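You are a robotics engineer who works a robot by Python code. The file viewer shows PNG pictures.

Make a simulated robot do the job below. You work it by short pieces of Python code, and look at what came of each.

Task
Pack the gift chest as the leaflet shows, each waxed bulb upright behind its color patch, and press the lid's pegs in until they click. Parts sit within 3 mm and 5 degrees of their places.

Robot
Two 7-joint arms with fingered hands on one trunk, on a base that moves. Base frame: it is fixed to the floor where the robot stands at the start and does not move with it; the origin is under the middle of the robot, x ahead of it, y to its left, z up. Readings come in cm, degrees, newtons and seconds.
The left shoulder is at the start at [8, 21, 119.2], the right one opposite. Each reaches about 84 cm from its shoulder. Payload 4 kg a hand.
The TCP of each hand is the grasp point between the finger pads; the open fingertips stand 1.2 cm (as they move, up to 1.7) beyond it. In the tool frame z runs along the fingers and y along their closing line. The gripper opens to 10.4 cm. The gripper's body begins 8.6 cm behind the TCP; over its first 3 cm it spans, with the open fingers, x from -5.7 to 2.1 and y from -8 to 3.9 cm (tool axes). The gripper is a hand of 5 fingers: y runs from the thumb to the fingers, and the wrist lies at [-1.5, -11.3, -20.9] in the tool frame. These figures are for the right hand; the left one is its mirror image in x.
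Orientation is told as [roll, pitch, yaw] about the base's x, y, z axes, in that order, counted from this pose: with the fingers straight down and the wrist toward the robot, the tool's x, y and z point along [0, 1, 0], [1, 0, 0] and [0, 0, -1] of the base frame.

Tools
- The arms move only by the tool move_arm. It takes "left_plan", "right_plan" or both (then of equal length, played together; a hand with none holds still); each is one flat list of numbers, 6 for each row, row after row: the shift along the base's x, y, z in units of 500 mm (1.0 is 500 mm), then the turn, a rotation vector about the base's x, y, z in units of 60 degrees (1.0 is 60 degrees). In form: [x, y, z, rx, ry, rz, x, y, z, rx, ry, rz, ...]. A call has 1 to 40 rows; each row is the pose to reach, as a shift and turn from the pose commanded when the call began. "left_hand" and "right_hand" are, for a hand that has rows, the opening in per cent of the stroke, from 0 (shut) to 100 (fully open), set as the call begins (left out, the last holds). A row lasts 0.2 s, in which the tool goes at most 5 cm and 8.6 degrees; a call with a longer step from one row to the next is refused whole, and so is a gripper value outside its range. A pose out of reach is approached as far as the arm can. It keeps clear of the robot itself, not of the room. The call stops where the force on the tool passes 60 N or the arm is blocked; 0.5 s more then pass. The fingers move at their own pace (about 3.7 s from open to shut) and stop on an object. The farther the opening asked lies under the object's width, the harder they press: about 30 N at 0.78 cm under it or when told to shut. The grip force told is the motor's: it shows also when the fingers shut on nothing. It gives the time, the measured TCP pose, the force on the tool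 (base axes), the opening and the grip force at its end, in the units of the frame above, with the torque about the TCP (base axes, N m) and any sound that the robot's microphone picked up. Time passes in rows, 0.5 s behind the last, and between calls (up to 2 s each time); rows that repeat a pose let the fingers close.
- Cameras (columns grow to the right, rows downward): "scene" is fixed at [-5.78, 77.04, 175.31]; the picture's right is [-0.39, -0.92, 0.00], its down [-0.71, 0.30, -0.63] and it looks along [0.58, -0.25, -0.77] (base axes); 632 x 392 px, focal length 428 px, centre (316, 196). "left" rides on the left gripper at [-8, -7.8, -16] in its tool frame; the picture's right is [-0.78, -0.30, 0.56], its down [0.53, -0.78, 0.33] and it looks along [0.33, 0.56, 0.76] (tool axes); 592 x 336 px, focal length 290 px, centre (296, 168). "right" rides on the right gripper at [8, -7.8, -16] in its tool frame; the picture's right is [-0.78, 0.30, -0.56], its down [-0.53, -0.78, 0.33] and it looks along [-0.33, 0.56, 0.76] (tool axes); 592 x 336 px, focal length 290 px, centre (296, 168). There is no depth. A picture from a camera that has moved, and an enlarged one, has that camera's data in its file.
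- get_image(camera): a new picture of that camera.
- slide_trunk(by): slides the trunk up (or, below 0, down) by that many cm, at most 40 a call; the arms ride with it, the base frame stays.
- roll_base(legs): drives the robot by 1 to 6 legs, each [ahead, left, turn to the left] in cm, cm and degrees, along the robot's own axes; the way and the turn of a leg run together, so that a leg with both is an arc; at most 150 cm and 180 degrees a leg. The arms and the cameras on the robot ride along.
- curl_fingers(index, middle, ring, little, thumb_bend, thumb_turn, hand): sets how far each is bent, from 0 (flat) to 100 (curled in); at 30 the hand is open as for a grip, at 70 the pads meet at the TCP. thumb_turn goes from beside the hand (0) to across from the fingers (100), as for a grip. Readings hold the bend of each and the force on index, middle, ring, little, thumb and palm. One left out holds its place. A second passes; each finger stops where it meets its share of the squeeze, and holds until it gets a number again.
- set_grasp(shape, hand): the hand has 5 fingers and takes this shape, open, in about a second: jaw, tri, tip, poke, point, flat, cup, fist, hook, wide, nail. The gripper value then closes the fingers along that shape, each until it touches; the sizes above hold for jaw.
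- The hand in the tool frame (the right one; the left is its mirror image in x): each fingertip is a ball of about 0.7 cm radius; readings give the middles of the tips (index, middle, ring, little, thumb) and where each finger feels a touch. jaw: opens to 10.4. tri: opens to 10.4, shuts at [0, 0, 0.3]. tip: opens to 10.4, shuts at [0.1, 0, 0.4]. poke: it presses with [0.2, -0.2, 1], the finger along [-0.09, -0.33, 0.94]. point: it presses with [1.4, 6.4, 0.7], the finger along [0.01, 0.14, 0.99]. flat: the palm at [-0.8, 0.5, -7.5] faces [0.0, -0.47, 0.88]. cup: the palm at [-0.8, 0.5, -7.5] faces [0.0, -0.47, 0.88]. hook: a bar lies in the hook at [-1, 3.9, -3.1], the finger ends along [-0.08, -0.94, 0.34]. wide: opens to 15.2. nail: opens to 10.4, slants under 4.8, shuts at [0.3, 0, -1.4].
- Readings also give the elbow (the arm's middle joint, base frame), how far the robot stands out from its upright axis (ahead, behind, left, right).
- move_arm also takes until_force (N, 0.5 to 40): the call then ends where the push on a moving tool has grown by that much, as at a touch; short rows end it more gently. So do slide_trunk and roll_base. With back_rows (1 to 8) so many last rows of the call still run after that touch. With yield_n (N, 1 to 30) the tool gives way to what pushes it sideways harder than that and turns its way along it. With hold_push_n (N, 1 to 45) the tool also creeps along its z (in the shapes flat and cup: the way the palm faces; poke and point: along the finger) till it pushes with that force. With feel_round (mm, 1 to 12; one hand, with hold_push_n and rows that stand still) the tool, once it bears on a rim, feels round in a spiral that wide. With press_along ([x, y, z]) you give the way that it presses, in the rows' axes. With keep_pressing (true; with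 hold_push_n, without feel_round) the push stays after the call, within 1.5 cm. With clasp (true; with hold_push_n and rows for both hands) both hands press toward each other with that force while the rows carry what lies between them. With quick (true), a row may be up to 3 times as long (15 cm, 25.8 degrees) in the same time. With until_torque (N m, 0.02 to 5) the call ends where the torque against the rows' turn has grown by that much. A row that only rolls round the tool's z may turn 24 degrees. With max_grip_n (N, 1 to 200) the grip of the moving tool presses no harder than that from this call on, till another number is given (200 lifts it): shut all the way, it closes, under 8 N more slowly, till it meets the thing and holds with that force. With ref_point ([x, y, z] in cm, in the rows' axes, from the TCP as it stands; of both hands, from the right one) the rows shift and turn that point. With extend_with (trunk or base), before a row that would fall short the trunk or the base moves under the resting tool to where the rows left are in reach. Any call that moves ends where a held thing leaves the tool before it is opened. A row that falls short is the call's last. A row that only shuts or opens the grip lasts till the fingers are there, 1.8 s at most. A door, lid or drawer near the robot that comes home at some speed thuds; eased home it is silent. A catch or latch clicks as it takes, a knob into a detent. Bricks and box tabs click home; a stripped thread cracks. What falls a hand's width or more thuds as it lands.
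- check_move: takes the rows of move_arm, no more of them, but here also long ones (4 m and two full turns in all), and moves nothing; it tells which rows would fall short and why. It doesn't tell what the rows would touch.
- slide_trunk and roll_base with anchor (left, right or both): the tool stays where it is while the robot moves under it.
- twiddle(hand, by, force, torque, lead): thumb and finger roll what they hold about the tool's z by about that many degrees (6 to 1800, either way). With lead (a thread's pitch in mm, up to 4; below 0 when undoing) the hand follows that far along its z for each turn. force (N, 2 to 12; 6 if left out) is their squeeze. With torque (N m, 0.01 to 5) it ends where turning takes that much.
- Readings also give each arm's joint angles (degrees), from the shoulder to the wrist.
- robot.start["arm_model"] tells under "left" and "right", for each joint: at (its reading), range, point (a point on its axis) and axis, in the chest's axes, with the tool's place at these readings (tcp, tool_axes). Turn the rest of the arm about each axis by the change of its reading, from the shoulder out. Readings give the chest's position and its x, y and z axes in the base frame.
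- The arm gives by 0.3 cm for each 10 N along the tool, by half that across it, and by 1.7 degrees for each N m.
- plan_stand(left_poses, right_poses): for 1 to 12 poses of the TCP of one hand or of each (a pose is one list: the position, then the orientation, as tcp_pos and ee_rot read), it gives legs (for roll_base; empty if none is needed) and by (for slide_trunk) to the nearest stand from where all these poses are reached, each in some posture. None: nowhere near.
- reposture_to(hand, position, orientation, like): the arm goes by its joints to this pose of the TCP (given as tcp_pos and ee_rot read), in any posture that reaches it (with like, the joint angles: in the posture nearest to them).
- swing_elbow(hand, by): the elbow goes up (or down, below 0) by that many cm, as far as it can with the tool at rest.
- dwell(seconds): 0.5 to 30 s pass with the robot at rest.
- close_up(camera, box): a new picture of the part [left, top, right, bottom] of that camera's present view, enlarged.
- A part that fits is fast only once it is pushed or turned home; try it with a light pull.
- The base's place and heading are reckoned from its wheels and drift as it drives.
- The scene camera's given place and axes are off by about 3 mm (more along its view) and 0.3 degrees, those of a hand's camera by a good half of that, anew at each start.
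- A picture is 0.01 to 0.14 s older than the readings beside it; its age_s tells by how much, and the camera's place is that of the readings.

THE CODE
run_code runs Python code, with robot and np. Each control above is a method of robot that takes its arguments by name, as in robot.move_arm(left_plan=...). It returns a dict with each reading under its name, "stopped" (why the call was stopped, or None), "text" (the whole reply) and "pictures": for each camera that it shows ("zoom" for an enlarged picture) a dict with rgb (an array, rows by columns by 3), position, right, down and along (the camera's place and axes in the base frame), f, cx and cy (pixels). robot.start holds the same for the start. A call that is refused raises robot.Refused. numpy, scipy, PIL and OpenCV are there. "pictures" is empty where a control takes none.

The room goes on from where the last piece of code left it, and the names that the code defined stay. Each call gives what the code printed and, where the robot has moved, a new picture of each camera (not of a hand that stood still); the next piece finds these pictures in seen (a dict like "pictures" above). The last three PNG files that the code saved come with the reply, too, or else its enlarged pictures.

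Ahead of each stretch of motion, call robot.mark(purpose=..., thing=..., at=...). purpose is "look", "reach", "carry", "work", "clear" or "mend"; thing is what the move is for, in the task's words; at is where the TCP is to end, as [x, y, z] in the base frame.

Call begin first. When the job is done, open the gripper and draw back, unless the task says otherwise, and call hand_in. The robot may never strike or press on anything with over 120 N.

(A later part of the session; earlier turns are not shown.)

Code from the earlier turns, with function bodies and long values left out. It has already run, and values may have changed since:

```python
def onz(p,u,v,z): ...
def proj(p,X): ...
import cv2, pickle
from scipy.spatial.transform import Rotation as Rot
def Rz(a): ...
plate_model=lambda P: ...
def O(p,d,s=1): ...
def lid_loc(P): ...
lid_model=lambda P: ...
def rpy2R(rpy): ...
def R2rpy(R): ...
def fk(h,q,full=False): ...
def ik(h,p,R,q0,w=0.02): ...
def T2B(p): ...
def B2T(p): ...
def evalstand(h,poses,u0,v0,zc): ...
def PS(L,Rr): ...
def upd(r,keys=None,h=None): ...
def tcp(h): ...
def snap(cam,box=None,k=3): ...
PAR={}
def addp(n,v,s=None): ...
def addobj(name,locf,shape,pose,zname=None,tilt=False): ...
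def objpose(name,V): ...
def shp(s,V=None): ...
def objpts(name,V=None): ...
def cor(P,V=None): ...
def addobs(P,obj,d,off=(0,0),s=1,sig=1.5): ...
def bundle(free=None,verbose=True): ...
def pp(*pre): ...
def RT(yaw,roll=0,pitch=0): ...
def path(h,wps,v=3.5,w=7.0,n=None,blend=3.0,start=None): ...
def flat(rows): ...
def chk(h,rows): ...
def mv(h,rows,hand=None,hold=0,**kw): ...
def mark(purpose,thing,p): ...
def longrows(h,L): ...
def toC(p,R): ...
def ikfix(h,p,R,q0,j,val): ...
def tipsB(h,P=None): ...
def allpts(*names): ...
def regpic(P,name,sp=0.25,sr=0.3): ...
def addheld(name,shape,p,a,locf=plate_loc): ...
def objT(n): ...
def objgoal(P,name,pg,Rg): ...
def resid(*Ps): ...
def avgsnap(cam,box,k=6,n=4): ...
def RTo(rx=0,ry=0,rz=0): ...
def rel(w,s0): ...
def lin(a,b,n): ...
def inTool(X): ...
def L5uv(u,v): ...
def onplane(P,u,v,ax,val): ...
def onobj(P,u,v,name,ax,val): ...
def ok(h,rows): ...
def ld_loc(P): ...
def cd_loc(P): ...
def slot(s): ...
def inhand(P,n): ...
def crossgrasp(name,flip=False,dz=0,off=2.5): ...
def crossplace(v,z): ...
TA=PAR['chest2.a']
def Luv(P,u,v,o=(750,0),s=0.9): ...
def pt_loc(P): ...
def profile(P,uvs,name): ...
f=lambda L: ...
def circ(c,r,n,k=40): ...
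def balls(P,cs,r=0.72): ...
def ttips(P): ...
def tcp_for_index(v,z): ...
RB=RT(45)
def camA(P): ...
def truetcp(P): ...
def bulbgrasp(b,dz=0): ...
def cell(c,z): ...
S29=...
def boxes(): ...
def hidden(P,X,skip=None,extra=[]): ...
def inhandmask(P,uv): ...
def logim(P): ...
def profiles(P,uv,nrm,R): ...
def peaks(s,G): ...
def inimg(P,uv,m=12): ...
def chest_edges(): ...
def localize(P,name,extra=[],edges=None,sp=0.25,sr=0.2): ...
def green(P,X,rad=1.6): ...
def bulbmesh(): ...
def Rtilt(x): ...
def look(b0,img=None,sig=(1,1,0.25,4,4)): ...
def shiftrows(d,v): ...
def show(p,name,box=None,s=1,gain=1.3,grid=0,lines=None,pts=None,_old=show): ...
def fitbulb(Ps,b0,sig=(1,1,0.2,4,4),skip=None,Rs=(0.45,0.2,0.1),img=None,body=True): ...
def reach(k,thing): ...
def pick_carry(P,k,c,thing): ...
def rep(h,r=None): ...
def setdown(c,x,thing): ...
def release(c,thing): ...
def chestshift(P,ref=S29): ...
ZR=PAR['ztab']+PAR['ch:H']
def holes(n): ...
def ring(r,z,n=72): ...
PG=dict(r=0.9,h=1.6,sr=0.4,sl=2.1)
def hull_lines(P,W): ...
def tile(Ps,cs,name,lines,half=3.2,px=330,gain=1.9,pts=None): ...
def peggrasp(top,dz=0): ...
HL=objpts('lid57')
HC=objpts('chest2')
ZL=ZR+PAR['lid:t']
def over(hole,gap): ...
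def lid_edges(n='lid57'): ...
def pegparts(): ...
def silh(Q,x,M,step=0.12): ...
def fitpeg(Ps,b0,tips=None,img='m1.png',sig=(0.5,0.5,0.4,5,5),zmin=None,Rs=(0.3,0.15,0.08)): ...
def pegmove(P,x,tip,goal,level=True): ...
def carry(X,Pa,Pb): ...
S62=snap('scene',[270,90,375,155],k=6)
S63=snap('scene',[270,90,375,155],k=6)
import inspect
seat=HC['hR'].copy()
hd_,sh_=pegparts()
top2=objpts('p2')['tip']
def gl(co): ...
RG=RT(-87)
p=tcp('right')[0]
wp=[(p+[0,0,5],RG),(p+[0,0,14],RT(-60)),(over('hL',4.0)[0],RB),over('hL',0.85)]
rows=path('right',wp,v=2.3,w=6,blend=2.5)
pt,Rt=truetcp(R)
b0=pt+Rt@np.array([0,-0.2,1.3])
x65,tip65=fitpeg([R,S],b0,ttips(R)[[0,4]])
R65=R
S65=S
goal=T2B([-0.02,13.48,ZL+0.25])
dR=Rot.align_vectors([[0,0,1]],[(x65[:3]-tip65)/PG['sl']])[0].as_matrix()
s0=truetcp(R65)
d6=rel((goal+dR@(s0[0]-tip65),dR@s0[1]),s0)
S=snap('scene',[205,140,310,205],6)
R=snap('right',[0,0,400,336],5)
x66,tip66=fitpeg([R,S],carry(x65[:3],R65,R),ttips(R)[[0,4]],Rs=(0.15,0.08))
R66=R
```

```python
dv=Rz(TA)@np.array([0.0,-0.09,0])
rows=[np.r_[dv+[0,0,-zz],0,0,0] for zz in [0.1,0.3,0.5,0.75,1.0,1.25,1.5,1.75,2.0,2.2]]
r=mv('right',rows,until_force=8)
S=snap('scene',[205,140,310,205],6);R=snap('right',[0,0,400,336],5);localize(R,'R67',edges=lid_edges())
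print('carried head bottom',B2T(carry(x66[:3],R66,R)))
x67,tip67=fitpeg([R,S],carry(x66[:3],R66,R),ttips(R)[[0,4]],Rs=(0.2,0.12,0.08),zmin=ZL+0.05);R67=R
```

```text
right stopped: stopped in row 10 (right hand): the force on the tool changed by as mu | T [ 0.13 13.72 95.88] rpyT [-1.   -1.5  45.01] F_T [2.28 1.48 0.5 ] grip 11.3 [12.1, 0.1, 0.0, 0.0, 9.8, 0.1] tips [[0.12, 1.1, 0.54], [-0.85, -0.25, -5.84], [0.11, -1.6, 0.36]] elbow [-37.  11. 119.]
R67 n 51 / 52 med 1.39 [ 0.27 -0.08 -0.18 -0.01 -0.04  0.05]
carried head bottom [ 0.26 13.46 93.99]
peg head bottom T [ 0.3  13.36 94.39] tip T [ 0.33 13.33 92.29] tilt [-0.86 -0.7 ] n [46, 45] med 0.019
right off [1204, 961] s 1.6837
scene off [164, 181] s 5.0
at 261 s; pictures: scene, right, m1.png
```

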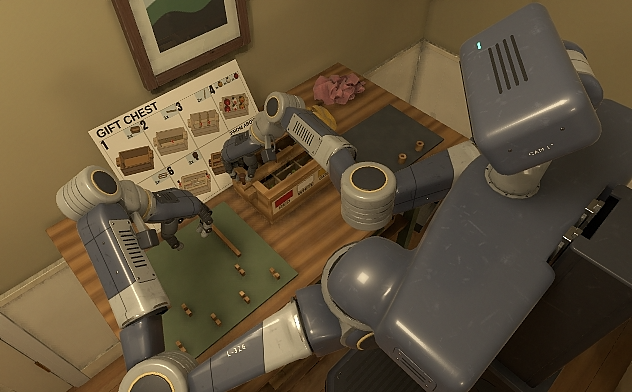

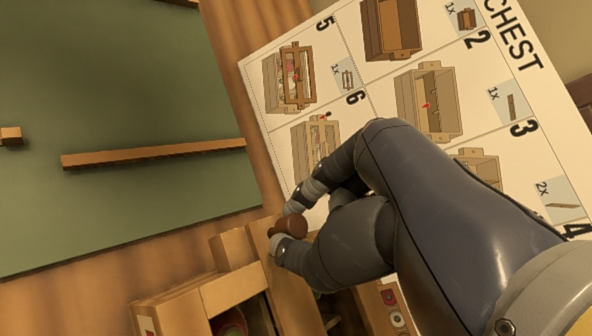

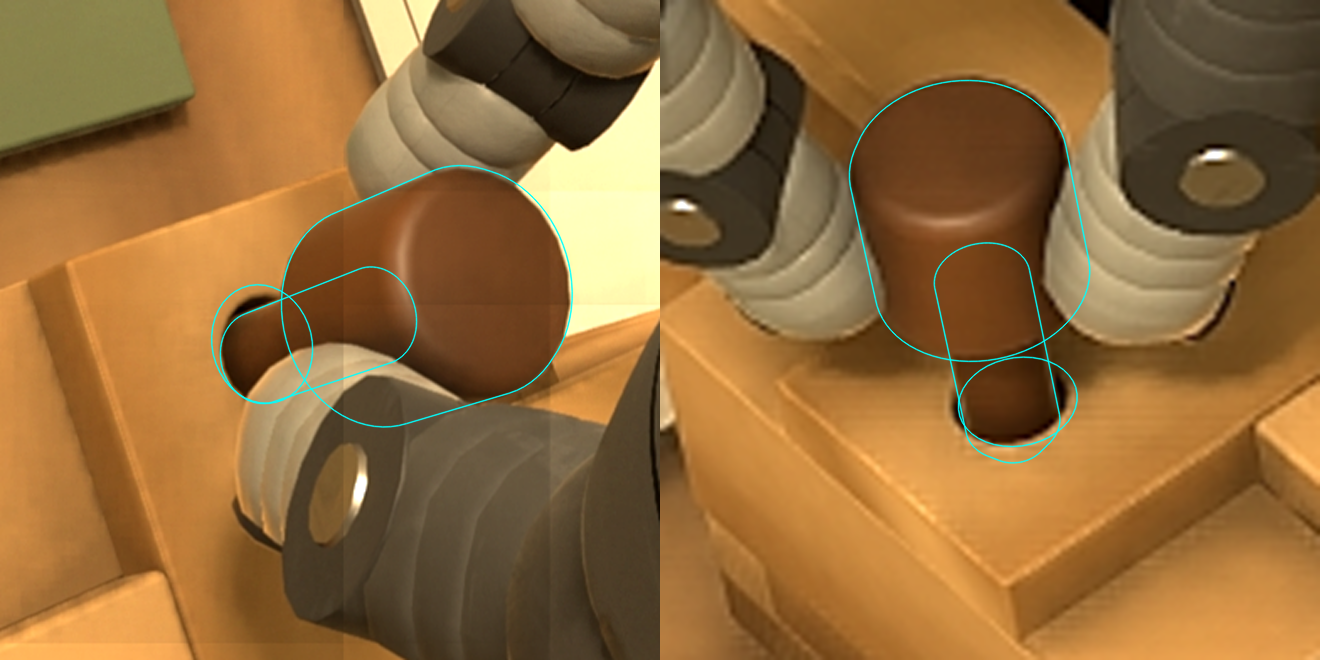

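```python
S67=S
def tshift(Pa,Pb,X,hw=18,sr=8):
    c=np.round(proj(cor(Pa),X)).astype(int);a=Pa['rgb'][c[1]-hw:c[1]+hw,c[0]-hw:c[0]+hw].astype(np.float32)
    cb=np.round(proj(cor(Pb),X)).astype(int);b=Pb['rgb'][cb[1]-hw-sr:cb[1]+hw+sr,cb[0]-hw-sr:cb[0]+hw+sr].astype(np.float32)
    m=cv2.matchTemplate(cv2.resize(b,None,fx=4,fy=4,interpolation=cv2.INTER_CUBIC),cv2.resize(a,None,fx=4,fy=4,interpolation=cv2.INTER_CUBIC),cv2.TM_CCOEFF_NORMED)
    j=np.unravel_index(m.argmax(),m.shape);Q_=cor(Pa);k=Q_['f']/((X-Q_['position'])@Q_['along'])
    return (np.array([j[1],j[0]])/4-sr)/k,round(float(m.max()),2)
for nm,X in [('lid ear corner',T2B([-1.5,14.7,ZL])),('lug corner',T2B([-3.7,14.7,ZR-0.8])),('lid near corner',T2B([-8,12,ZL])),('lid bar joint',T2B([-1.6,12,ZL]))]:
    try: print(nm,tshift(S65,S67,X,hw=12))
    except Exception as e: print(nm,'x')
Sx=snap('scene',[225,160,277,200],6);S=Sx
seatL=HC['hL'].copy();seatL[2]=ZL
for z0 in (94.0,94.4,94.8):
    xx,tt=fitpeg([R,S67],seatL+[0,0,z0-ZL],ttips(R)[[0,4]],Rs=(0.3,0.15,0.08),zmin=ZL+0.3,img=None)
tile([R,S67],seatL+[0,0,.3],'m1.png',lambda P:[np.array(e) for e in lid_edges()]+circ(HL['hL'],0.5,[0,0,1]),half=4.5,px=400,gain=1.6)
```

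```text
lid ear corner (array([-0.02, -0.01]), 0.92)
lug corner (array([0., 0.]), 0.99)
lid near corner (array([-0.02,  0.  ]), 0.98)
lid bar joint (array([-0.02,  0.  ]), 0.71)
peg head bottom T [-0.07 13.29 94.38] tip T [-0.34 13.07 92.31] tilt [-5.89  7.59] n [22, 25] med 0.036
peg head bottom T [ 0.26 13.35 94.42] tip T [ 0.24 13.29 92.33] tilt [-1.74  0.4 ] n [47, 42] med 0.015
peg head bottom T [ 0.24 13.35 94.43] tip T [ 0.22 13.27 92.33] tilt [-2.03  0.61] n [47, 41] med 0.014
right off [1057, 842] s 1.2618
scene off [127, 149] s 3.7736
at 261 s; pictures: m1.png
```

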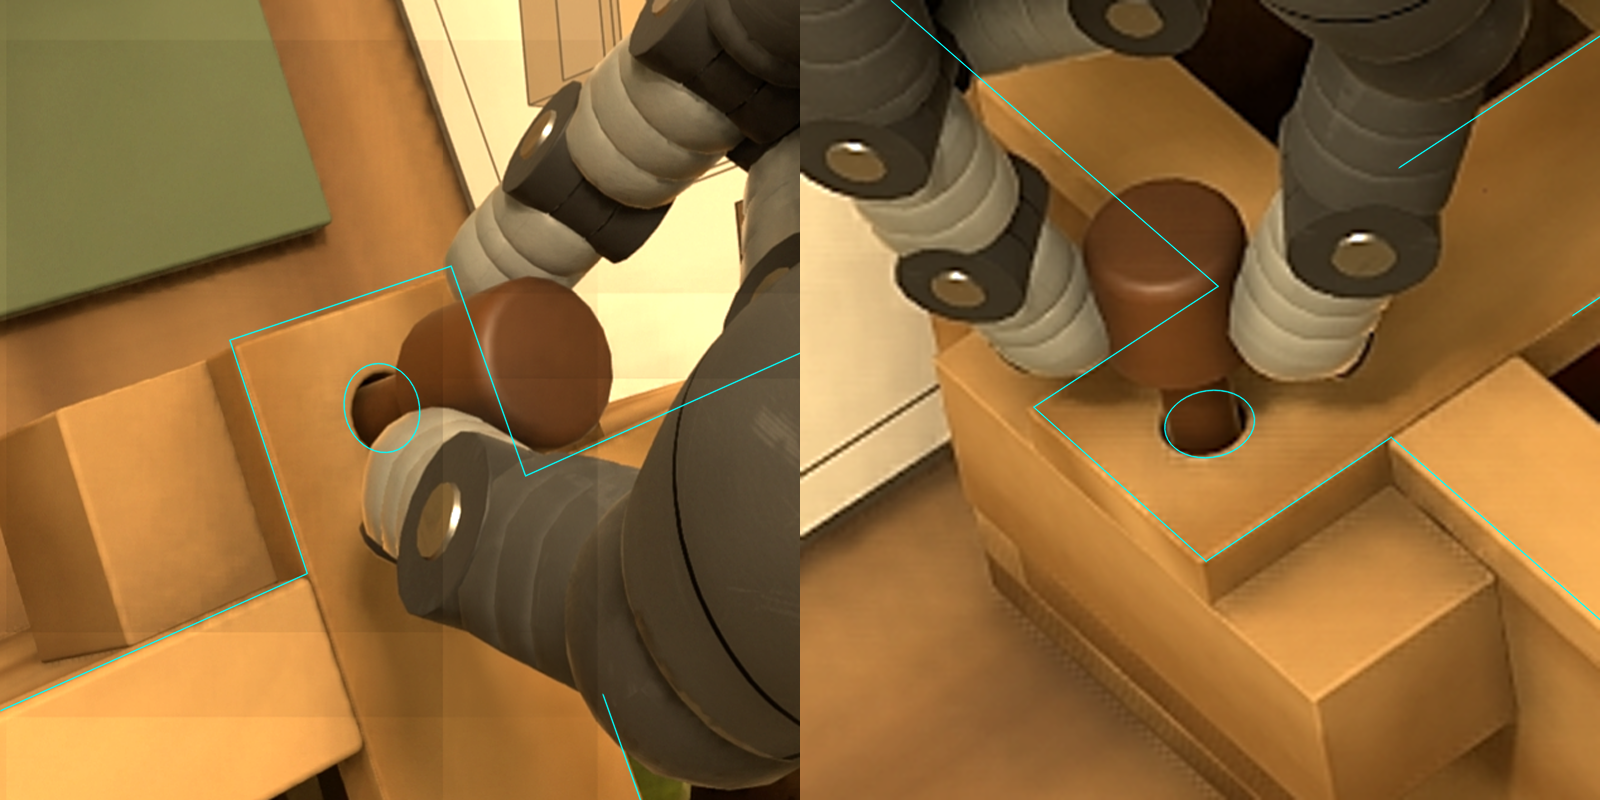

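```python
p=tcp('right')[0]
mark('work','second peg',p+[0,0,-1.0])
dv=Rz(TA)@np.array([-0.03,0.05,0])
rows=[np.r_[dv+[0,0,-1.3*(i+1)/8],0,0,0] for i in range(8)]
r=mv('right',rows,hand=0,max_grip_n=13,until_force=16)
S=snap('scene',[205,140,310,205],6);R=snap('right',[0,0,400,336],5);localize(R,'R68',edges=lid_edges());S68=S;R68=R
def pegz(S,seat0,zs=np.arange(-0.2,1.7,0.02)):
    # gap of a vertical, centred peg from the scene picture alone
    Q_=cor(S);best=[]
    for z_ in zs:
        x_=np.array([*(seat0+[0,0,z_]),0,0.]);Lh,Nh,ph=silh(Q_,x_,hd_);uh=proj(Q_,x_[:3]+Lh);m=np.abs(Nh[:,1])>0.7
        s_,G=profiles(S,uh[m],Nh[m],3);best.append(np.minimum(G[:,len(s_)//2],0.3).mean())
    return zs[int(np.argmax(best))]
gz=pegz(S,seatL);print('gap now',gz,'before',pegz(S67,seatL))
tile([R,S],seatL+[0,0,.8],'m1.png',lambda P:hull_lines(P,seatL+[0,0,gz]+hd_))
```

```text
right stopped: stopped in row 7 (right hand): the held thing left the tool; the comma | T [-0.22 13.91 94.46] rpyT [-0.7  -1.   45.41] F_T [-2.3   1.53 -1.4 ] grip 13.1 [0.0, 0.0, 0.1, 0.0, 0.1, 0.1] tips [[0.19, 0.36, 0.26], [-0.9, -0.39, -5.31], [0.11, -0.72, 0.14]] elbow [-37.  11. 118.]
R68 n 34 / 35 med 0.13 [-0.16 -0.06 -0.38 -0.04  0.06  0.5 ]
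gap now -0.12000000000000005 before 1.5399999999999991
right off [1254, 905] s 1.3866
scene off [156, 172] s 4.3421
at 263 s; pictures: scene, right, m1.png
```

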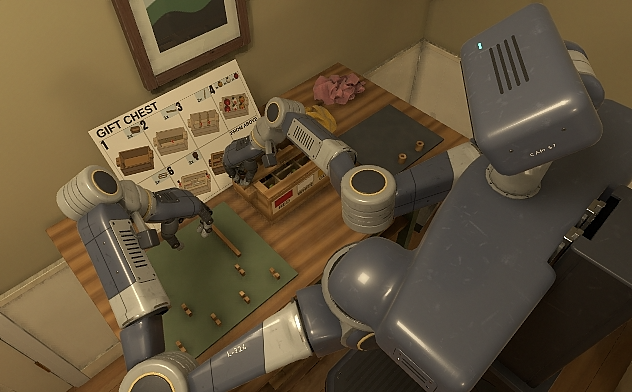

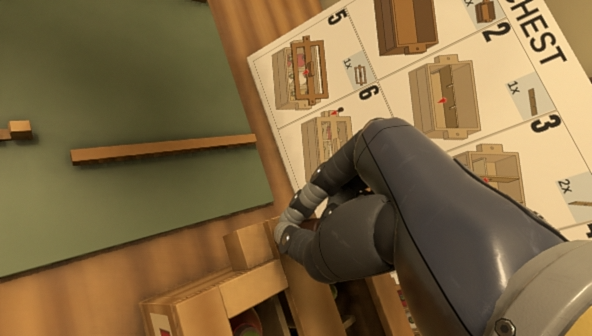

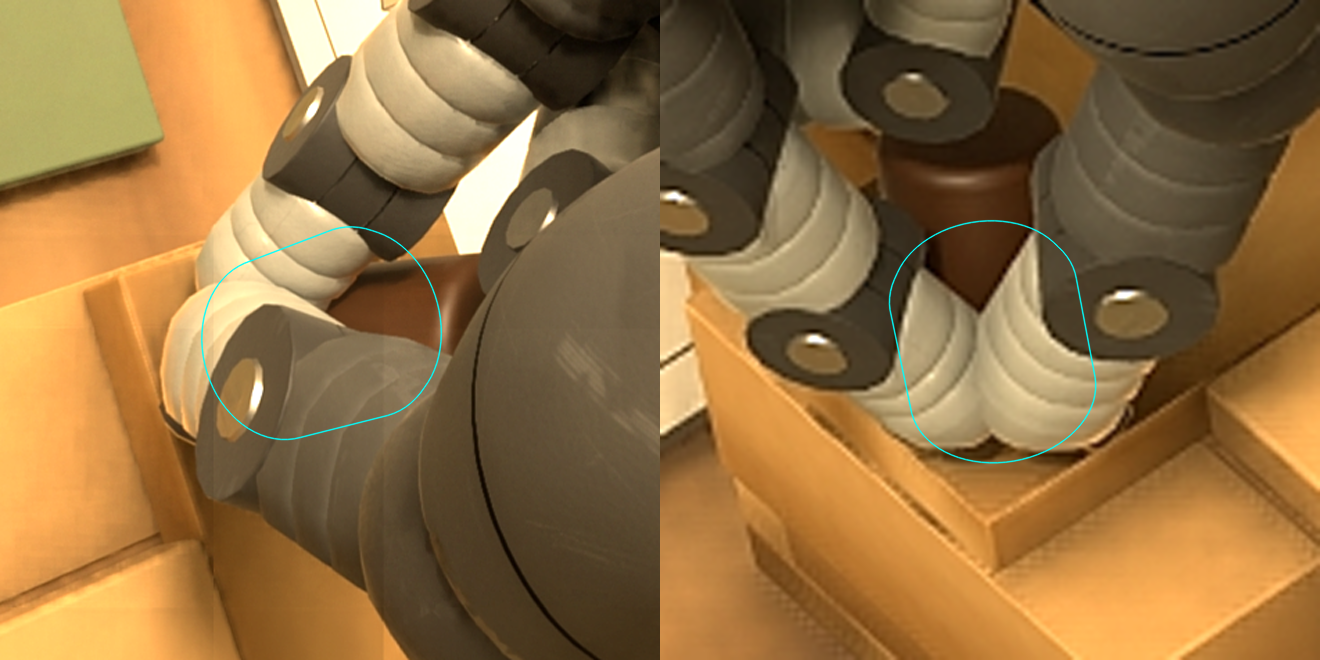

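```python
print(r['text'][-900:])
S2=snap('scene',[222,95,350,232],6);chestshift(S2);show(cor(S2),'m0.png',gain=1.5,s=1.4,lines=[np.array(e) for e in lid_edges()])
Lp=snap('left',[150,0,350,230],4);show(Lp,'m2.png',gain=1.5)
for k_ in [k for k in PAR if k.startswith('R68.')]: PAR[k_]=0.0
tile([R,S68],seatL+[0,0,.3],'m1.png',lambda P:[np.array(e) for e in lid_edges()],half=5,px=400,gain=1.6)
```

```text
-0.7, -1.0, 66.5]
right_ft_force: [-2.7, 0.6, -1.4]
right_moment: [0.03, 0.01, 0.0]
right_finger_gap: 0.2
right_finger_force: 13.1
right_shape: tip
right_bend: [71.0, 96.0, 98.0, 99.0, 68.0, 100.0]
right_finger forces: [0.0, 0.0, 0.1, 0.0, 0.1, 0.1]
right_fingertips: [[0.19, 0.36, 0.26], [-0.9, -0.39, -5.31], [-2.41, -0.66, -6.01], [-3.61, -0.83, -6.55], [0.11, -0.72, 0.14]]
right_joint angles: [-60.4, 87.2, 94.6, 68.9, -55.5, -63.7, -63.9]
right_elbow: [32.73, 50.73, 118.07]
right joints allow a turn about the tool's z of: [110.0, -70.0]
trunk travel left (down, up): [-56.9, 27.1]
robot x, y, heading: [15.19, 37.51, 20.9]
stands out: [63.8, 27.0, 54.6, 29.6]
chest position: [15.53, 37.97, 119.34]
chest axes: [[0.9342, 0.3568, -0.0025], [-0.3568, 0.9342, -0.002], [0.0016, 0.0027, 1.0]]
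stopped in row 7 (right hand): the held thing left the tool; the commanded pose is now the measured one
earL (np.int64(2), np.int64(20)) 0.5; RED (np.int64(-2), np.int64(-1)) 0.96; GOLD (np.int64(-1), np.int64(0)) 0.44; 
right off [1081, 790] s 1.105
scene off [115, 137] s 3.3898
at 263 s; pictures: m0.png, m2.png, m1.png
```

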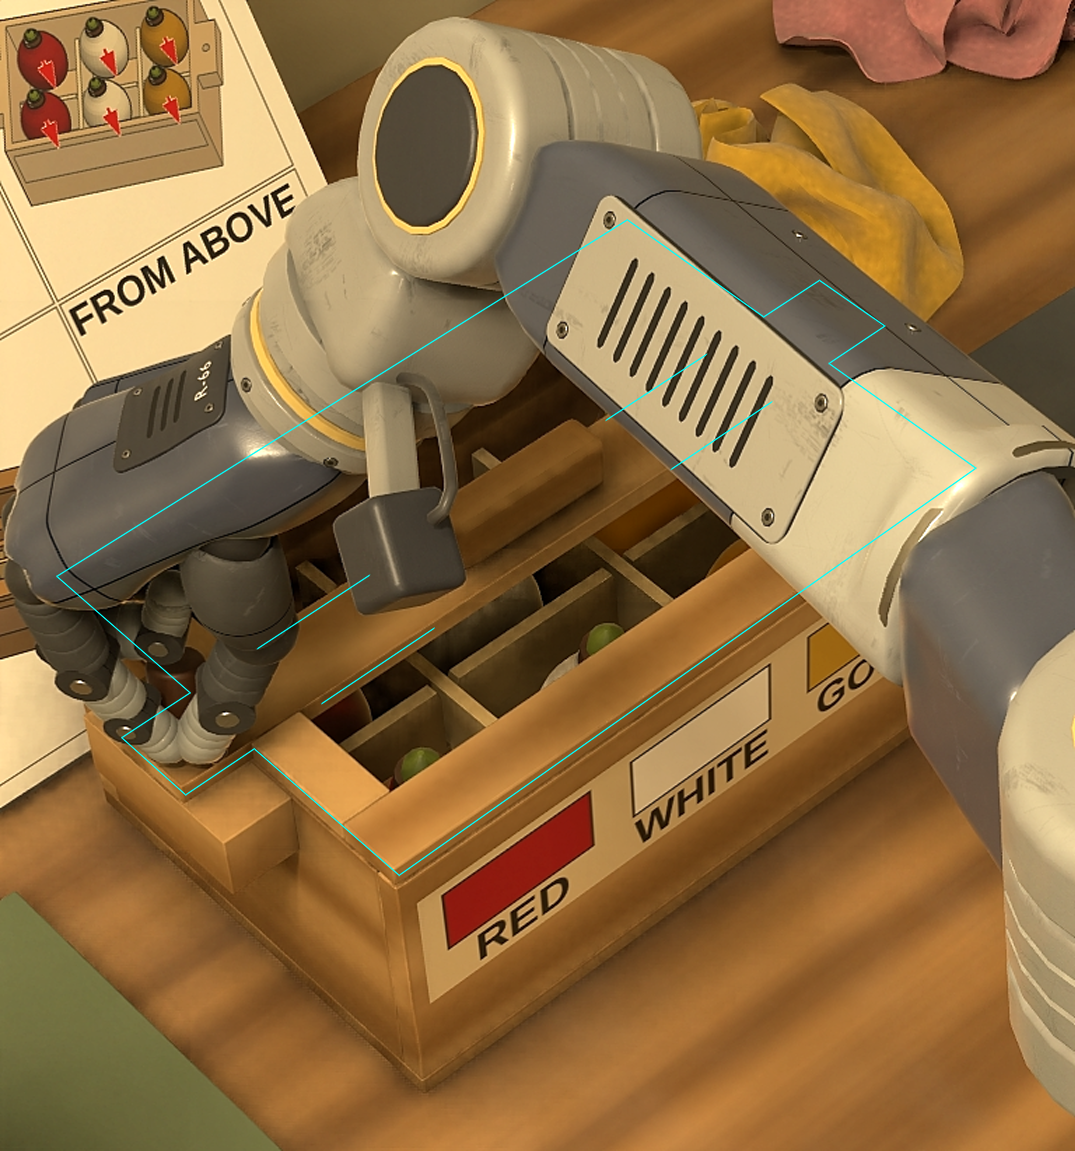

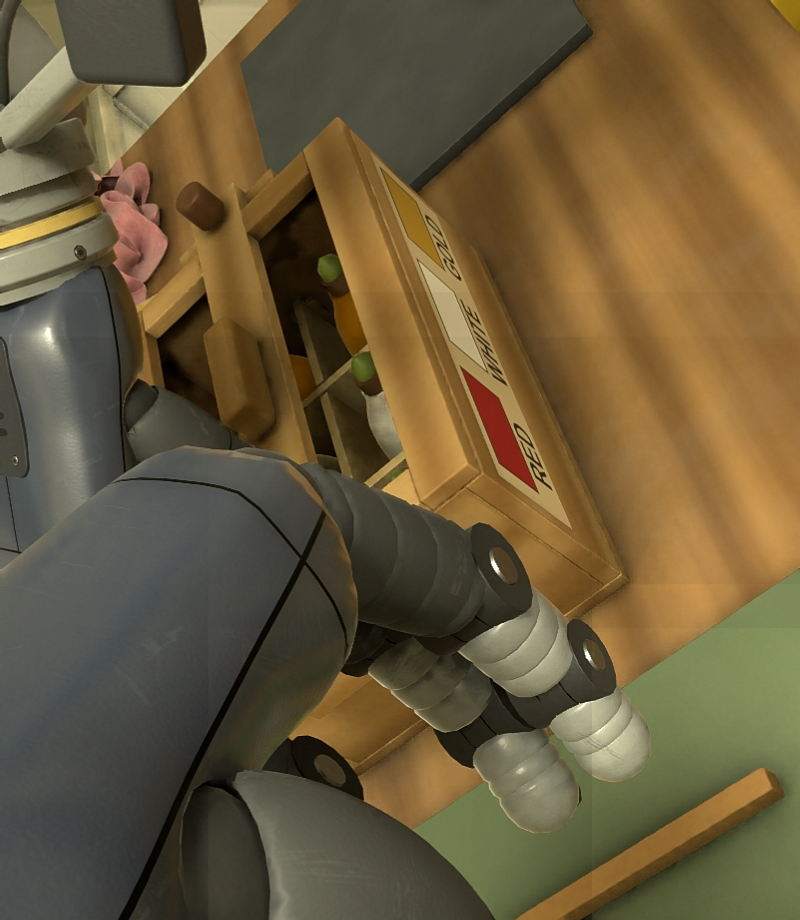

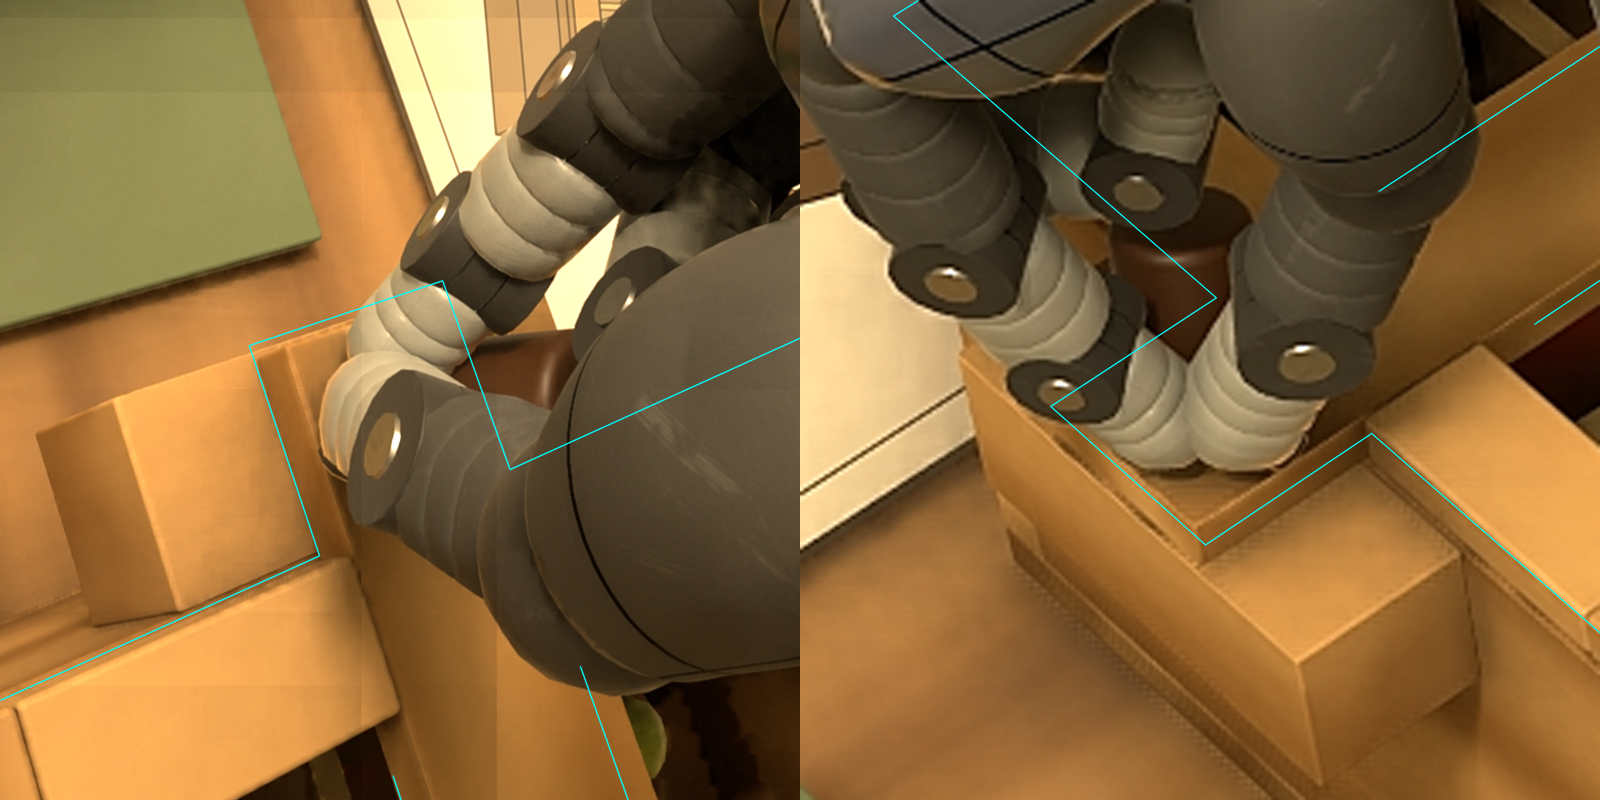

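```python
pics={n_:P_ for n_,P_ in list(globals().items()) if isinstance(P_,dict) and 'rgb' in P_ and 'cam' in P_}
out=[]
for n_,P_ in pics.items():
    try:
        Q_=cor(P_)
        for hn in ('hL','hR'):
            X_=HC[hn];uv_=proj(Q_,X_);dd=(X_-Q_['position'])@Q_['along']
            if dd>0 and 20<uv_[0]<P_['rgb'].shape[1]-20 and 20<uv_[1]<P_['rgb'].shape[0]-20 and Q_['f']/dd>20: out.append((n_,hn,round(Q_['f']/dd),np.round(B2T(Q_['position'])-B2T(X_)).tolist()))
    except Exception as e: pass
for o in out: print(o)
tile([R65,R66,S65],seatL,'m1.png',lambda P:[],half=1.0,px=260,gain=2.6)
tile([S29],HC['hL'],'m2.png',lambda P:circ(HC['hL'],0.5,[0,0,1])+circ(HC['hL'],0.4,[0,0,1]),half=1.6,px=300,gain=1.6)
```

```text
('S', 'hL', 24, [-64.0, 36.0, 83.0])
('Mchest', 'hL', 24, [-64.0, 36.0, 83.0])
('Mchest', 'hR', 21, [-64.0, 63.0, 83.0])
('Ml0', 'hR', 20, [-51.0, 10.0, 34.0])
('Lp', 'hL', 26, [-21.0, 29.0, 29.0])
('P', 'hR', 54, [-13.0, 13.0, 14.0])
('R1', 'hL', 34, [-16.0, 3.0, 32.0])
('R1', 'hR', 27, [-16.0, 30.0, 32.0])
('R', 'hL', 70, [-12.0, 1.0, 18.0])
('Ps', 'hL', 24, [-64.0, 36.0, 83.0])
('Ps', 'hR', 21, [-64.0, 63.0, 83.0])
('R2', 'hL', 21, [-19.0, -48.0, 30.0])
('R2', 'hR', 28, [-19.0, -21.0, 30.0])
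('L5', 'hL', 40, [-8.0, -21.0, 23.0])
('L5', 'hR', 58, [-8.0, 5.0, 23.0])
('R5', 'hL', 27, [-19.0, -48.0, 30.0])
('R5', 'hR', 35, [-19.0, -21.0, 30.0])
('S5', 'hL', 24, [-64.0, 36.0, 83.0])
('S5', 'hR', 21, [-64.0, 63.0, 83.0])
('L6', 'hL', 48, [-9.0, -21.0, 16.0])
('L6', 'hR', 76, [-9.0, 6.0, 16.0])
('R6', 'hL', 27, [-19.0, -48.0, 30.0])
('R6', 'hR', 35, [-19.0, -21.0, 30.0])
('S6', 'hL', 24, [-64.0, 36.0, 83.0])
('S6', 'hR', 21, [-64.0, 63.0, 83.0])
('L7', 'hL', 50, [-9.0, -21.0, 15.0])
('L7', 'hR', 80, [-9.0, 6.0, 15.0])
('S7', 'hL', 24, [-64.0, 36.0, 83.0])
('S7', 'hR', 21, [-64.0, 63.0, 83.0])
('R7', 'hL', 27, [-19.0, -48.0, 30.0])
('R7', 'hR', 35, [-19.0, -21.0, 30.0])
('L8', 'hL', 56, [-9.0, -22.0, 10.0])
('L8', 'hR', 109, [-9.0, 5.0, 10.0])
('S8', 'hL', 24, [-64.0, 36.0, 83.0])
('S8', 'hR', 21, [-64.0, 63.0, 83.0])
('S9', 'hL', 24, [-64.0, 36.0, 83.0])
('S9', 'hR', 21, [-64.0, 63.0, 83.0])
('L11', 'hR', 41, [-8.0, 19.0, 21.0])
('R11', 'hL', 27, [-19.0, -48.0, 30.0])
('R11', 'hR', 35, [-19.0, -21.0, 30.0])
('S11', 'hL', 24, [-64.0, 36.0, 83.0])
('S11', 'hR', 21, [-64.0, 63.0, 83.0])
('L12', 'hR', 46, [-6.0, 20.0, 15.0])
('R12', 'hL', 27, [-19.0, -48.0, 30.0])
('R12', 'hR', 35, [-19.0, -21.0, 30.0])
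('L13', 'hR', 54, [-13.0, 13.0, 14.0])
('R13', 'hL', 27, [-19.0, -48.0, 30.0])
('R13', 'hR', 35, [-19.0, -21.0, 30.0])
('L14', 'hR', 45, [-4.0, 20.0, 16.0])
('R14', 'hL', 27, [-19.0, -48.0, 30.0])
('R14', 'hR', 35, [-19.0, -21.0, 30.0])
('L15', 'hR', 52, [-4.0, 19.0, 13.0])
('R15', 'hL', 27, [-19.0, -48.0, 30.0])
('R15', 'hR', 36, [-19.0, -21.0, 30.0])
('R16', 'hL', 27, [-19.0, -48.0, 30.0])
('R16', 'hR', 36, [-19.0, -21.0, 30.0])
('L16', 'hR', 41, [-4.0, 19.0, 21.0])
('L17', 'hL', 26, [-16.0, 46.0, 13.0])
('L19', 'hR', 36, [-8.0, 26.0, 20.0])
('R19', 'hL', 27, [-19.0, -48.0, 30.0])
('R19', 'hR', 35, [-19.0, -21.0, 30.0])
('L20', 'hR', 39, [-7.0, 26.0, 16.0])
('R20', 'hL', 27, [-19.0, -48.0, 30.0])
('R20', 'hR', 35, [-19.0, -21.0, 30.0])
('R21', 'hL', 27, [-19.0, -48.0, 29.0])
('R21', 'hR', 36, [-19.0, -21.0, 29.0])
('S22', 'hL', 24, [-64.0, 36.0, 83.0])
('S22', 'hR', 21, [-64.0, 63.0, 83.0])
('R22', 'hL', 21, [-19.0, -48.0, 30.0])
('R22', 'hR', 28, [-19.0, -21.0, 30.0])
('S23', 'hL', 24, [-64.0, 36.0, 83.0])
('S23', 'hR', 21, [-64.0, 63.0, 83.0])
('R24', 'hL', 27, [-19.0, -48.0, 30.0])
('R24', 'hR', 36, [-19.0, -21.0, 30.0])
('R25', 'hR', 47, [-8.0, 20.0, 16.0])
('S25', 'hL', 24, [-64.0, 36.0, 83.0])
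('S25', 'hR', 21, [-64.0, 63.0, 83.0])
('R26', 'hR', 55, [-8.0, 21.0, 9.0])
('R27', 'hR', 51, [-13.0, -12.0, 17.0])
('R29', 'hL', 44, [-8.0, -21.0, 24.0])
('R29', 'hR', 53, [-8.0, 6.0, 24.0])
('S29', 'hL', 24, [-64.0, 36.0, 83.0])
('S29', 'hR', 21, [-64.0, 63.0, 83.0])
('R29b', 'hL', 44, [-7.0, -21.0, 24.0])
('R29b', 'hR', 53, [-7.0, 6.0, 24.0])
('Pr', 'hL', 48, [-15.0, -5.0, 18.0])
('RP1', 'hR', 42, [-21.0, -12.0, 17.0])
('S53', 'hL', 24, [-64.0, 36.0, 83.0])
('S53', 'hR', 21, [-64.0, 63.0, 83.0])
('L55', 'hL', 44, [-8.0, -22.0, 20.0])
('L55', 'hR', 65, [-8.0, 5.0, 20.0])
('S55', 'hL', 24, [-64.0, 36.0, 83.0])
('S55', 'hR', 21, [-64.0, 63.0, 83.0])
('R55', 'hR', 40, [-29.0, -17.0, 21.0])
('L56', 'hL', 46, [-8.0, -21.0, 18.0])
('L56', 'hR', 70, [-8.0, 6.0, 18.0])
('S56', 'hL', 24, [-64.0, 36.0, 83.0])
('S56', 'hR', 21, [-64.0, 63.0, 83.0])
('R56', 'hR', 40, [-29.0, -17.0, 21.0])
('L57', 'hL', 46, [-8.0, -21.0, 18.0])
('L57', 'hR', 70, [-8.0, 6.0, 18.0])
('S57', 'hL', 24, [-64.0, 36.0, 83.0])
('S57', 'hR', 21, [-64.0, 63.0, 83.0])
('R57', 'hR', 40, [-29.0, -17.0, 21.0])
('S58', 'hL', 24, [-64.0, 36.0, 83.0])
('S58', 'hR', 21, [-64.0, 63.0, 83.0])
('R60', 'hR', 63, [-11.0, 0.0, 21.0])
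('S60', 'hR', 21, [-64.0, 63.0, 83.0])
('R61', 'hR', 64, [-11.0, 0.0, 20.0])
('S61', 'hR', 21, [-64.0, 63.0, 83.0])
('R62', 'hR', 68, [-11.0, 0.0, 19.0])
('S62', 'hR', 21, [-64.0, 63.0, 83.0])
('R63', 'hR', 69, [-11.0, 1.0, 18.0])
('S63', 'hR', 21, [-64.0, 63.0, 83.0])
('S2', 'hL', 24, [-64.0, 36.0, 83.0])
('S2', 'hR', 21, [-64.0, 63.0, 83.0])
('R65', 'hL', 63, [-11.0, 0.0, 21.0])
('S65', 'hL', 24, [-64.0, 36.0, 83.0])
('R66', 'hL', 64, [-12.0, 0.0, 20.0])
('R67', 'hL', 68, [-12.0, 0.0, 19.0])
('S67', 'hL', 24, [-64.0, 36.0, 83.0])
('Sx', 'hL', 24, [-64.0, 36.0, 83.0])
('S68', 'hL', 24, [-64.0, 36.0, 83.0])
('R68', 'hL', 70, [-12.0, 1.0, 18.0])
right off [1257, 1087] s 4.0625
right off [1261, 1116] s 4.0
scene off [211, 237] s 11.3043
scene off [98, 505] s 8.1081
at 263 s; pictures: m1.png, m2.png
```

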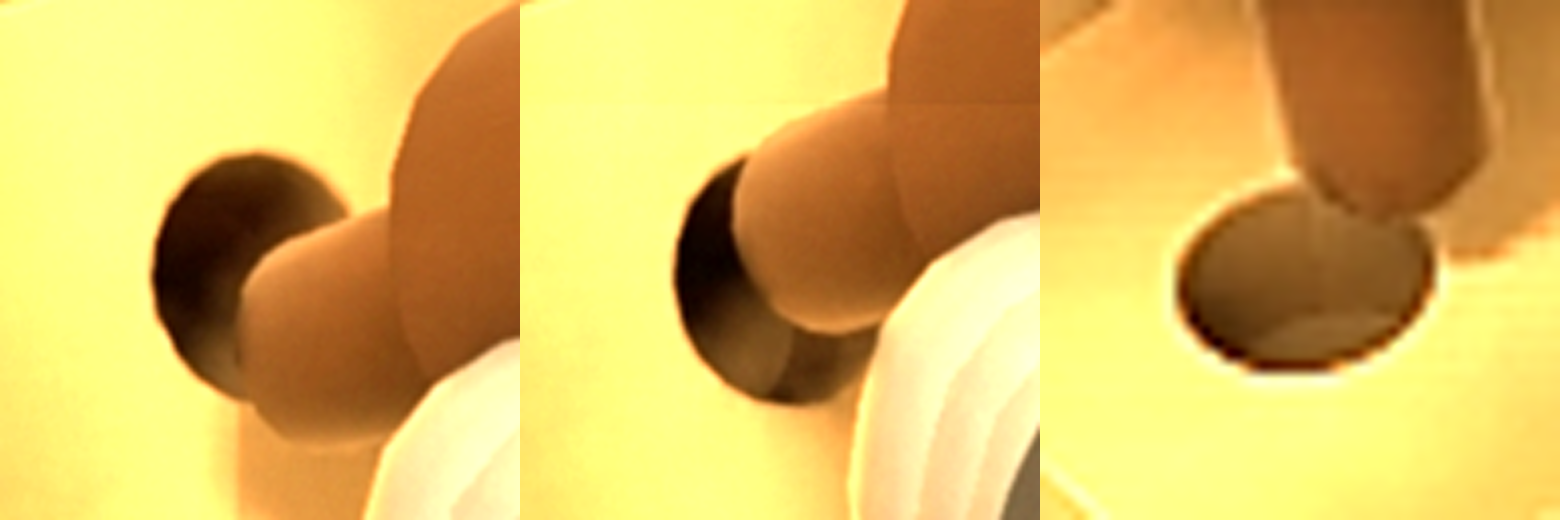

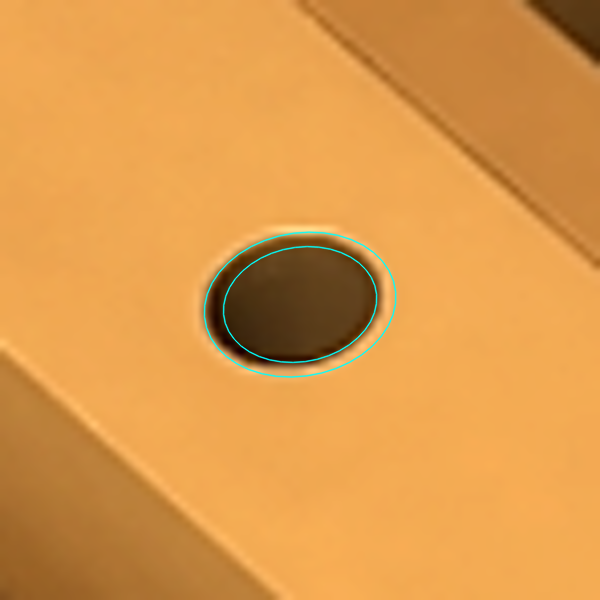

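```python
print('peg1 gaps',[(n_,round(pegz(pics[n_],seat,np.arange(0,2.6,0.02)),2)) for n_ in ('S61','S62','S63')])
def planeshift(Pa,Pb,X,hw=12,sr=12):
    d,c_=tshift(Pa,Pb,X,hw,sr);Q_=cor(Pa);k=Q_['f']/((X-Q_['position'])@Q_['along']);uv_=proj(Q_,X)+d*k
    return (B2T(onz(Q_,uv_[0],uv_[1],X[2]))-B2T(X))[:2].round(3),c_
FEAT=[('lid ear corner',T2B([-1.5,14.9,ZL])),('lug corner',T2B([-3.5,14.9,ZR])),('lid near corner',T2B([-8,12,ZL])),('lid joint',T2B([-1.6,10.2,ZL])),('lid in corner',T2B([-6.1,10.2,ZL])),('RED',T2B([-8.4,9.6,90]))]
for nm,X in FEAT: print(nm,planeshift(S65,S68,X))
tile([S62,S63],seat+[0,0,1],'m1.png',lambda P:hull_lines(P,seat+hd_),half=3,px=300)
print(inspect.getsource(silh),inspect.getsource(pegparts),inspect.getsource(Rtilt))
```

```text
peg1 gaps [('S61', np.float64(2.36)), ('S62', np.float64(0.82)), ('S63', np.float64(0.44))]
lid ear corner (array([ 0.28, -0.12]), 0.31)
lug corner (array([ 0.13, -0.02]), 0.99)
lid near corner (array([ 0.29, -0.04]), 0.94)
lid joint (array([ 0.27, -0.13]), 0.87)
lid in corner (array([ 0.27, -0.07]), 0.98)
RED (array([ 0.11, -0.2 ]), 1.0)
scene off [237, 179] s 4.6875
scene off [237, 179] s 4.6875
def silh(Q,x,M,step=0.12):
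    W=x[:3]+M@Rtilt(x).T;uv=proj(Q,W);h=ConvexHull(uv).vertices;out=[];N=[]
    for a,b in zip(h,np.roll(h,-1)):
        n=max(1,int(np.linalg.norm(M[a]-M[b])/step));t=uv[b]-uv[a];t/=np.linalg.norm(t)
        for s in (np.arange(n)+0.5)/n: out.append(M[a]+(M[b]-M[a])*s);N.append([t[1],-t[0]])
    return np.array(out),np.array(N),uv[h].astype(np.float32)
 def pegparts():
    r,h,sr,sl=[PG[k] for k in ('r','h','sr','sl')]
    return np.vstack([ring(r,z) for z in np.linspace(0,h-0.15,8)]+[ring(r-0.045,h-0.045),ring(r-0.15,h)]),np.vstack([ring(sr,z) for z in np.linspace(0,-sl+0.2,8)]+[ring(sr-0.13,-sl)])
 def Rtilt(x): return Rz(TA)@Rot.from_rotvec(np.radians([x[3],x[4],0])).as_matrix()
at 263 s; pictures: m1.png
```

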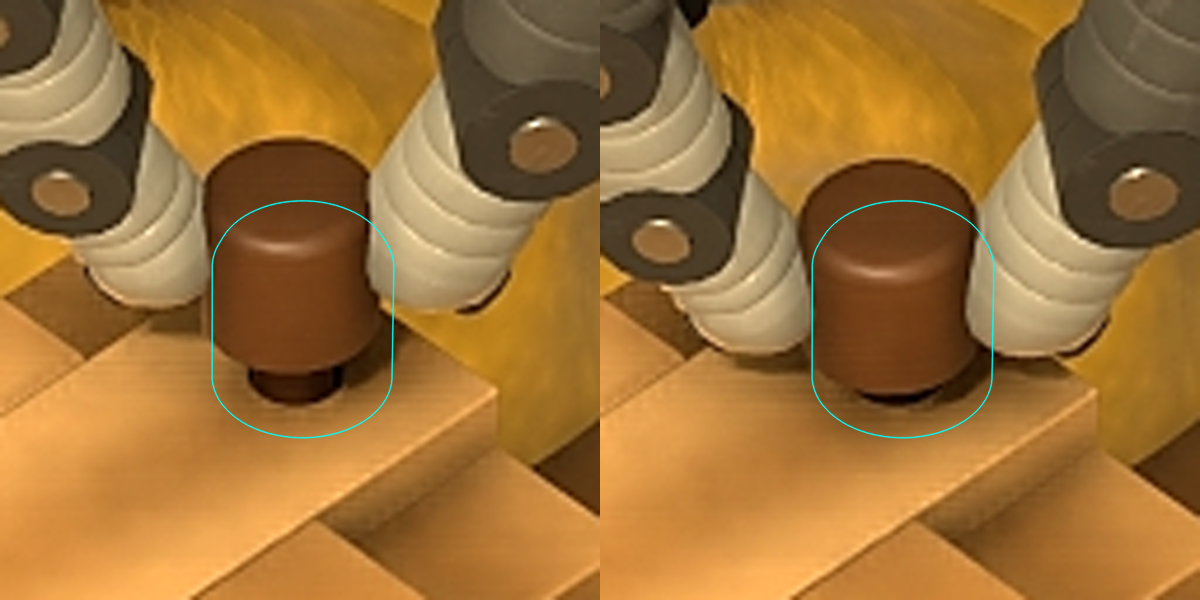

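```python
p,Rn=tcp('right')
back=Rn[:,0].copy();back[2]=0
pre=T2B([0.9,13.0,100.0])
rows=path('right',[(p+0.9*back+[0,0,0.6],Rn),(p+1.0*back+[0,0,4.2],Rn),(pre,RT(90))],v=0.9,w=7,blend=0.8)
print(rows[:5],len(rows));assert ok('right',rows) and abs(rows[-1,5]-45)<3
mark('mend','second peg',pre)
r=mv('right',rows)
S=snap('scene',[205,140,310,205],6)
tile([S],seatL+[0,0,1.3],'m0.png',lambda P:[],half=4)
```

```text
[[-0.27  0.12  0.2   0.    0.    0.  ]
 [-0.72  0.31  0.7   0.    0.    0.  ]
 [-0.85  0.37  1.54  0.    0.    0.  ]
 [-0.87  0.38  2.4   0.    0.    0.  ]
 [-0.89  0.39  3.25  0.    0.    0.  ]] 13
right stopped: stopped in row 4 (right hand): the held thing left the tool; the comma | T [-0.8  14.67 96.27] rpyT [-0.8  -1.   45.31] F_T [0.16 0.69 0.  ] grip 13.1 [0.0, 0.0, 0.0, 0.0, 0.0, 0.0] tips [[0.19, 0.36, 0.26], [-0.9, -0.21, -5.73], [0.11, -0.72, 0.14]] elbow [-38.  12. 119.]
scene off [135, 145] s 3.4737
at 264 s; pictures: scene, right, m0.png
```

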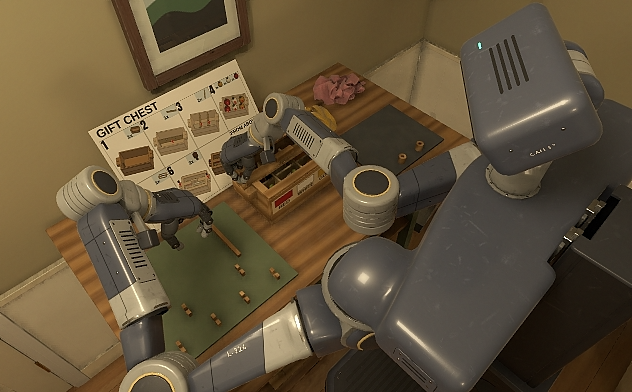

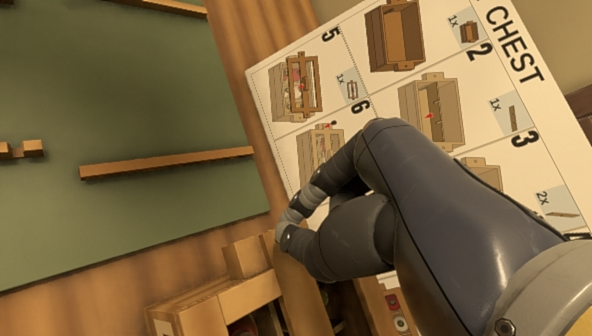

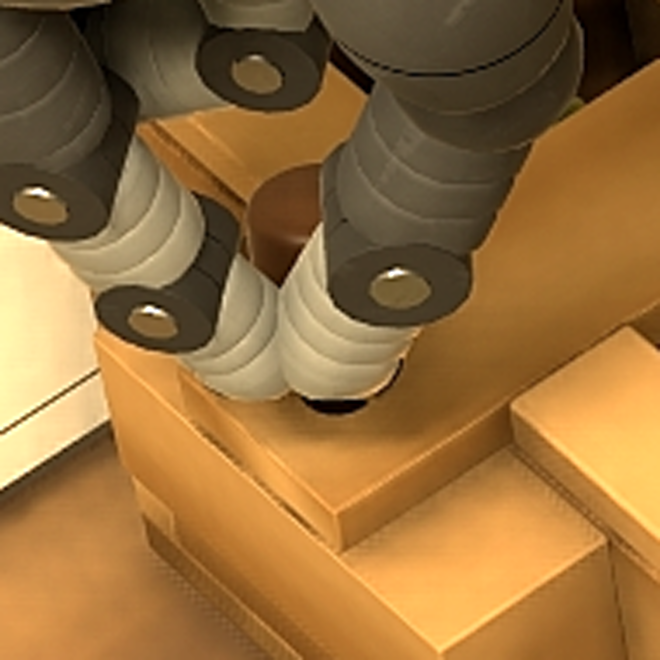

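```python
p,Rn=tcp('right')
rows=path('right',[(p+[0,0,2.6],Rn),(pre,RT(90))],v=1.5,w=7,blend=0.8)
assert ok('right',rows) and abs(rows[-1,5]-45)<3
r=mv('right',rows,hand=50)
assert r['stopped'] is None
r=upd(robot.set_grasp(shape='tri',hand='right'));rep('right',r)
S=snap('scene',[205,140,310,205],6);R=snap('right',[0,0,450,336],5);S70=S;R70=R
for nm,X in FEAT: print(nm,planeshift(S65,S,X))
tile([R,S],seatL+[0,0,1.3],'m0.png',lambda P:[np.array(e) for e in lid_edges()],half=4,px=380)
```

```text
right stopped: None | T [  1.01  13.01 100.12] rpyT [-0.1   0.   90.21] F_T [ 0.58 -0.44  0.  ] grip 0.1 [0.0, 0.0, 0.0, 0.1, 0.0, 0.0] tips [[0.04, 3.41, 0.46], [-0.86, -0.35, -4.63], [-0.05, -3.45, 0.38]] elbow [-28.   4. 121.]
right stopped: None | T [  1.    13.02 100.11] rpyT [ 0.    0.   90.01] F_T [-0.41  0.05  0.  ] grip 0.0 [0.0, 0.1, 0.0, 0.0, 0.0, 0.0] tips [[0.75, 5.74, 0.31], [-0.94, 5.43, 0.35], [0.04, -5.96, 0.18]] elbow [-28.   4. 121.]
lid ear corner (array([ 0.32, -0.14]), 0.87)
lug corner (array([ 0.13, -0.02]), 1.0)
lid near corner (array([ 0.27, -0.04]), 0.94)
lid joint (array([ 0.26, -0.12]), 0.94)
lid in corner (array([ 0.26, -0.07]), 0.98)
RED (array([0.11, 0.19]), 1.0)
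right off [992, 883] s 1.5385
scene off [135, 145] s 4.0
at 267 s; pictures: scene, right, m0.png
```

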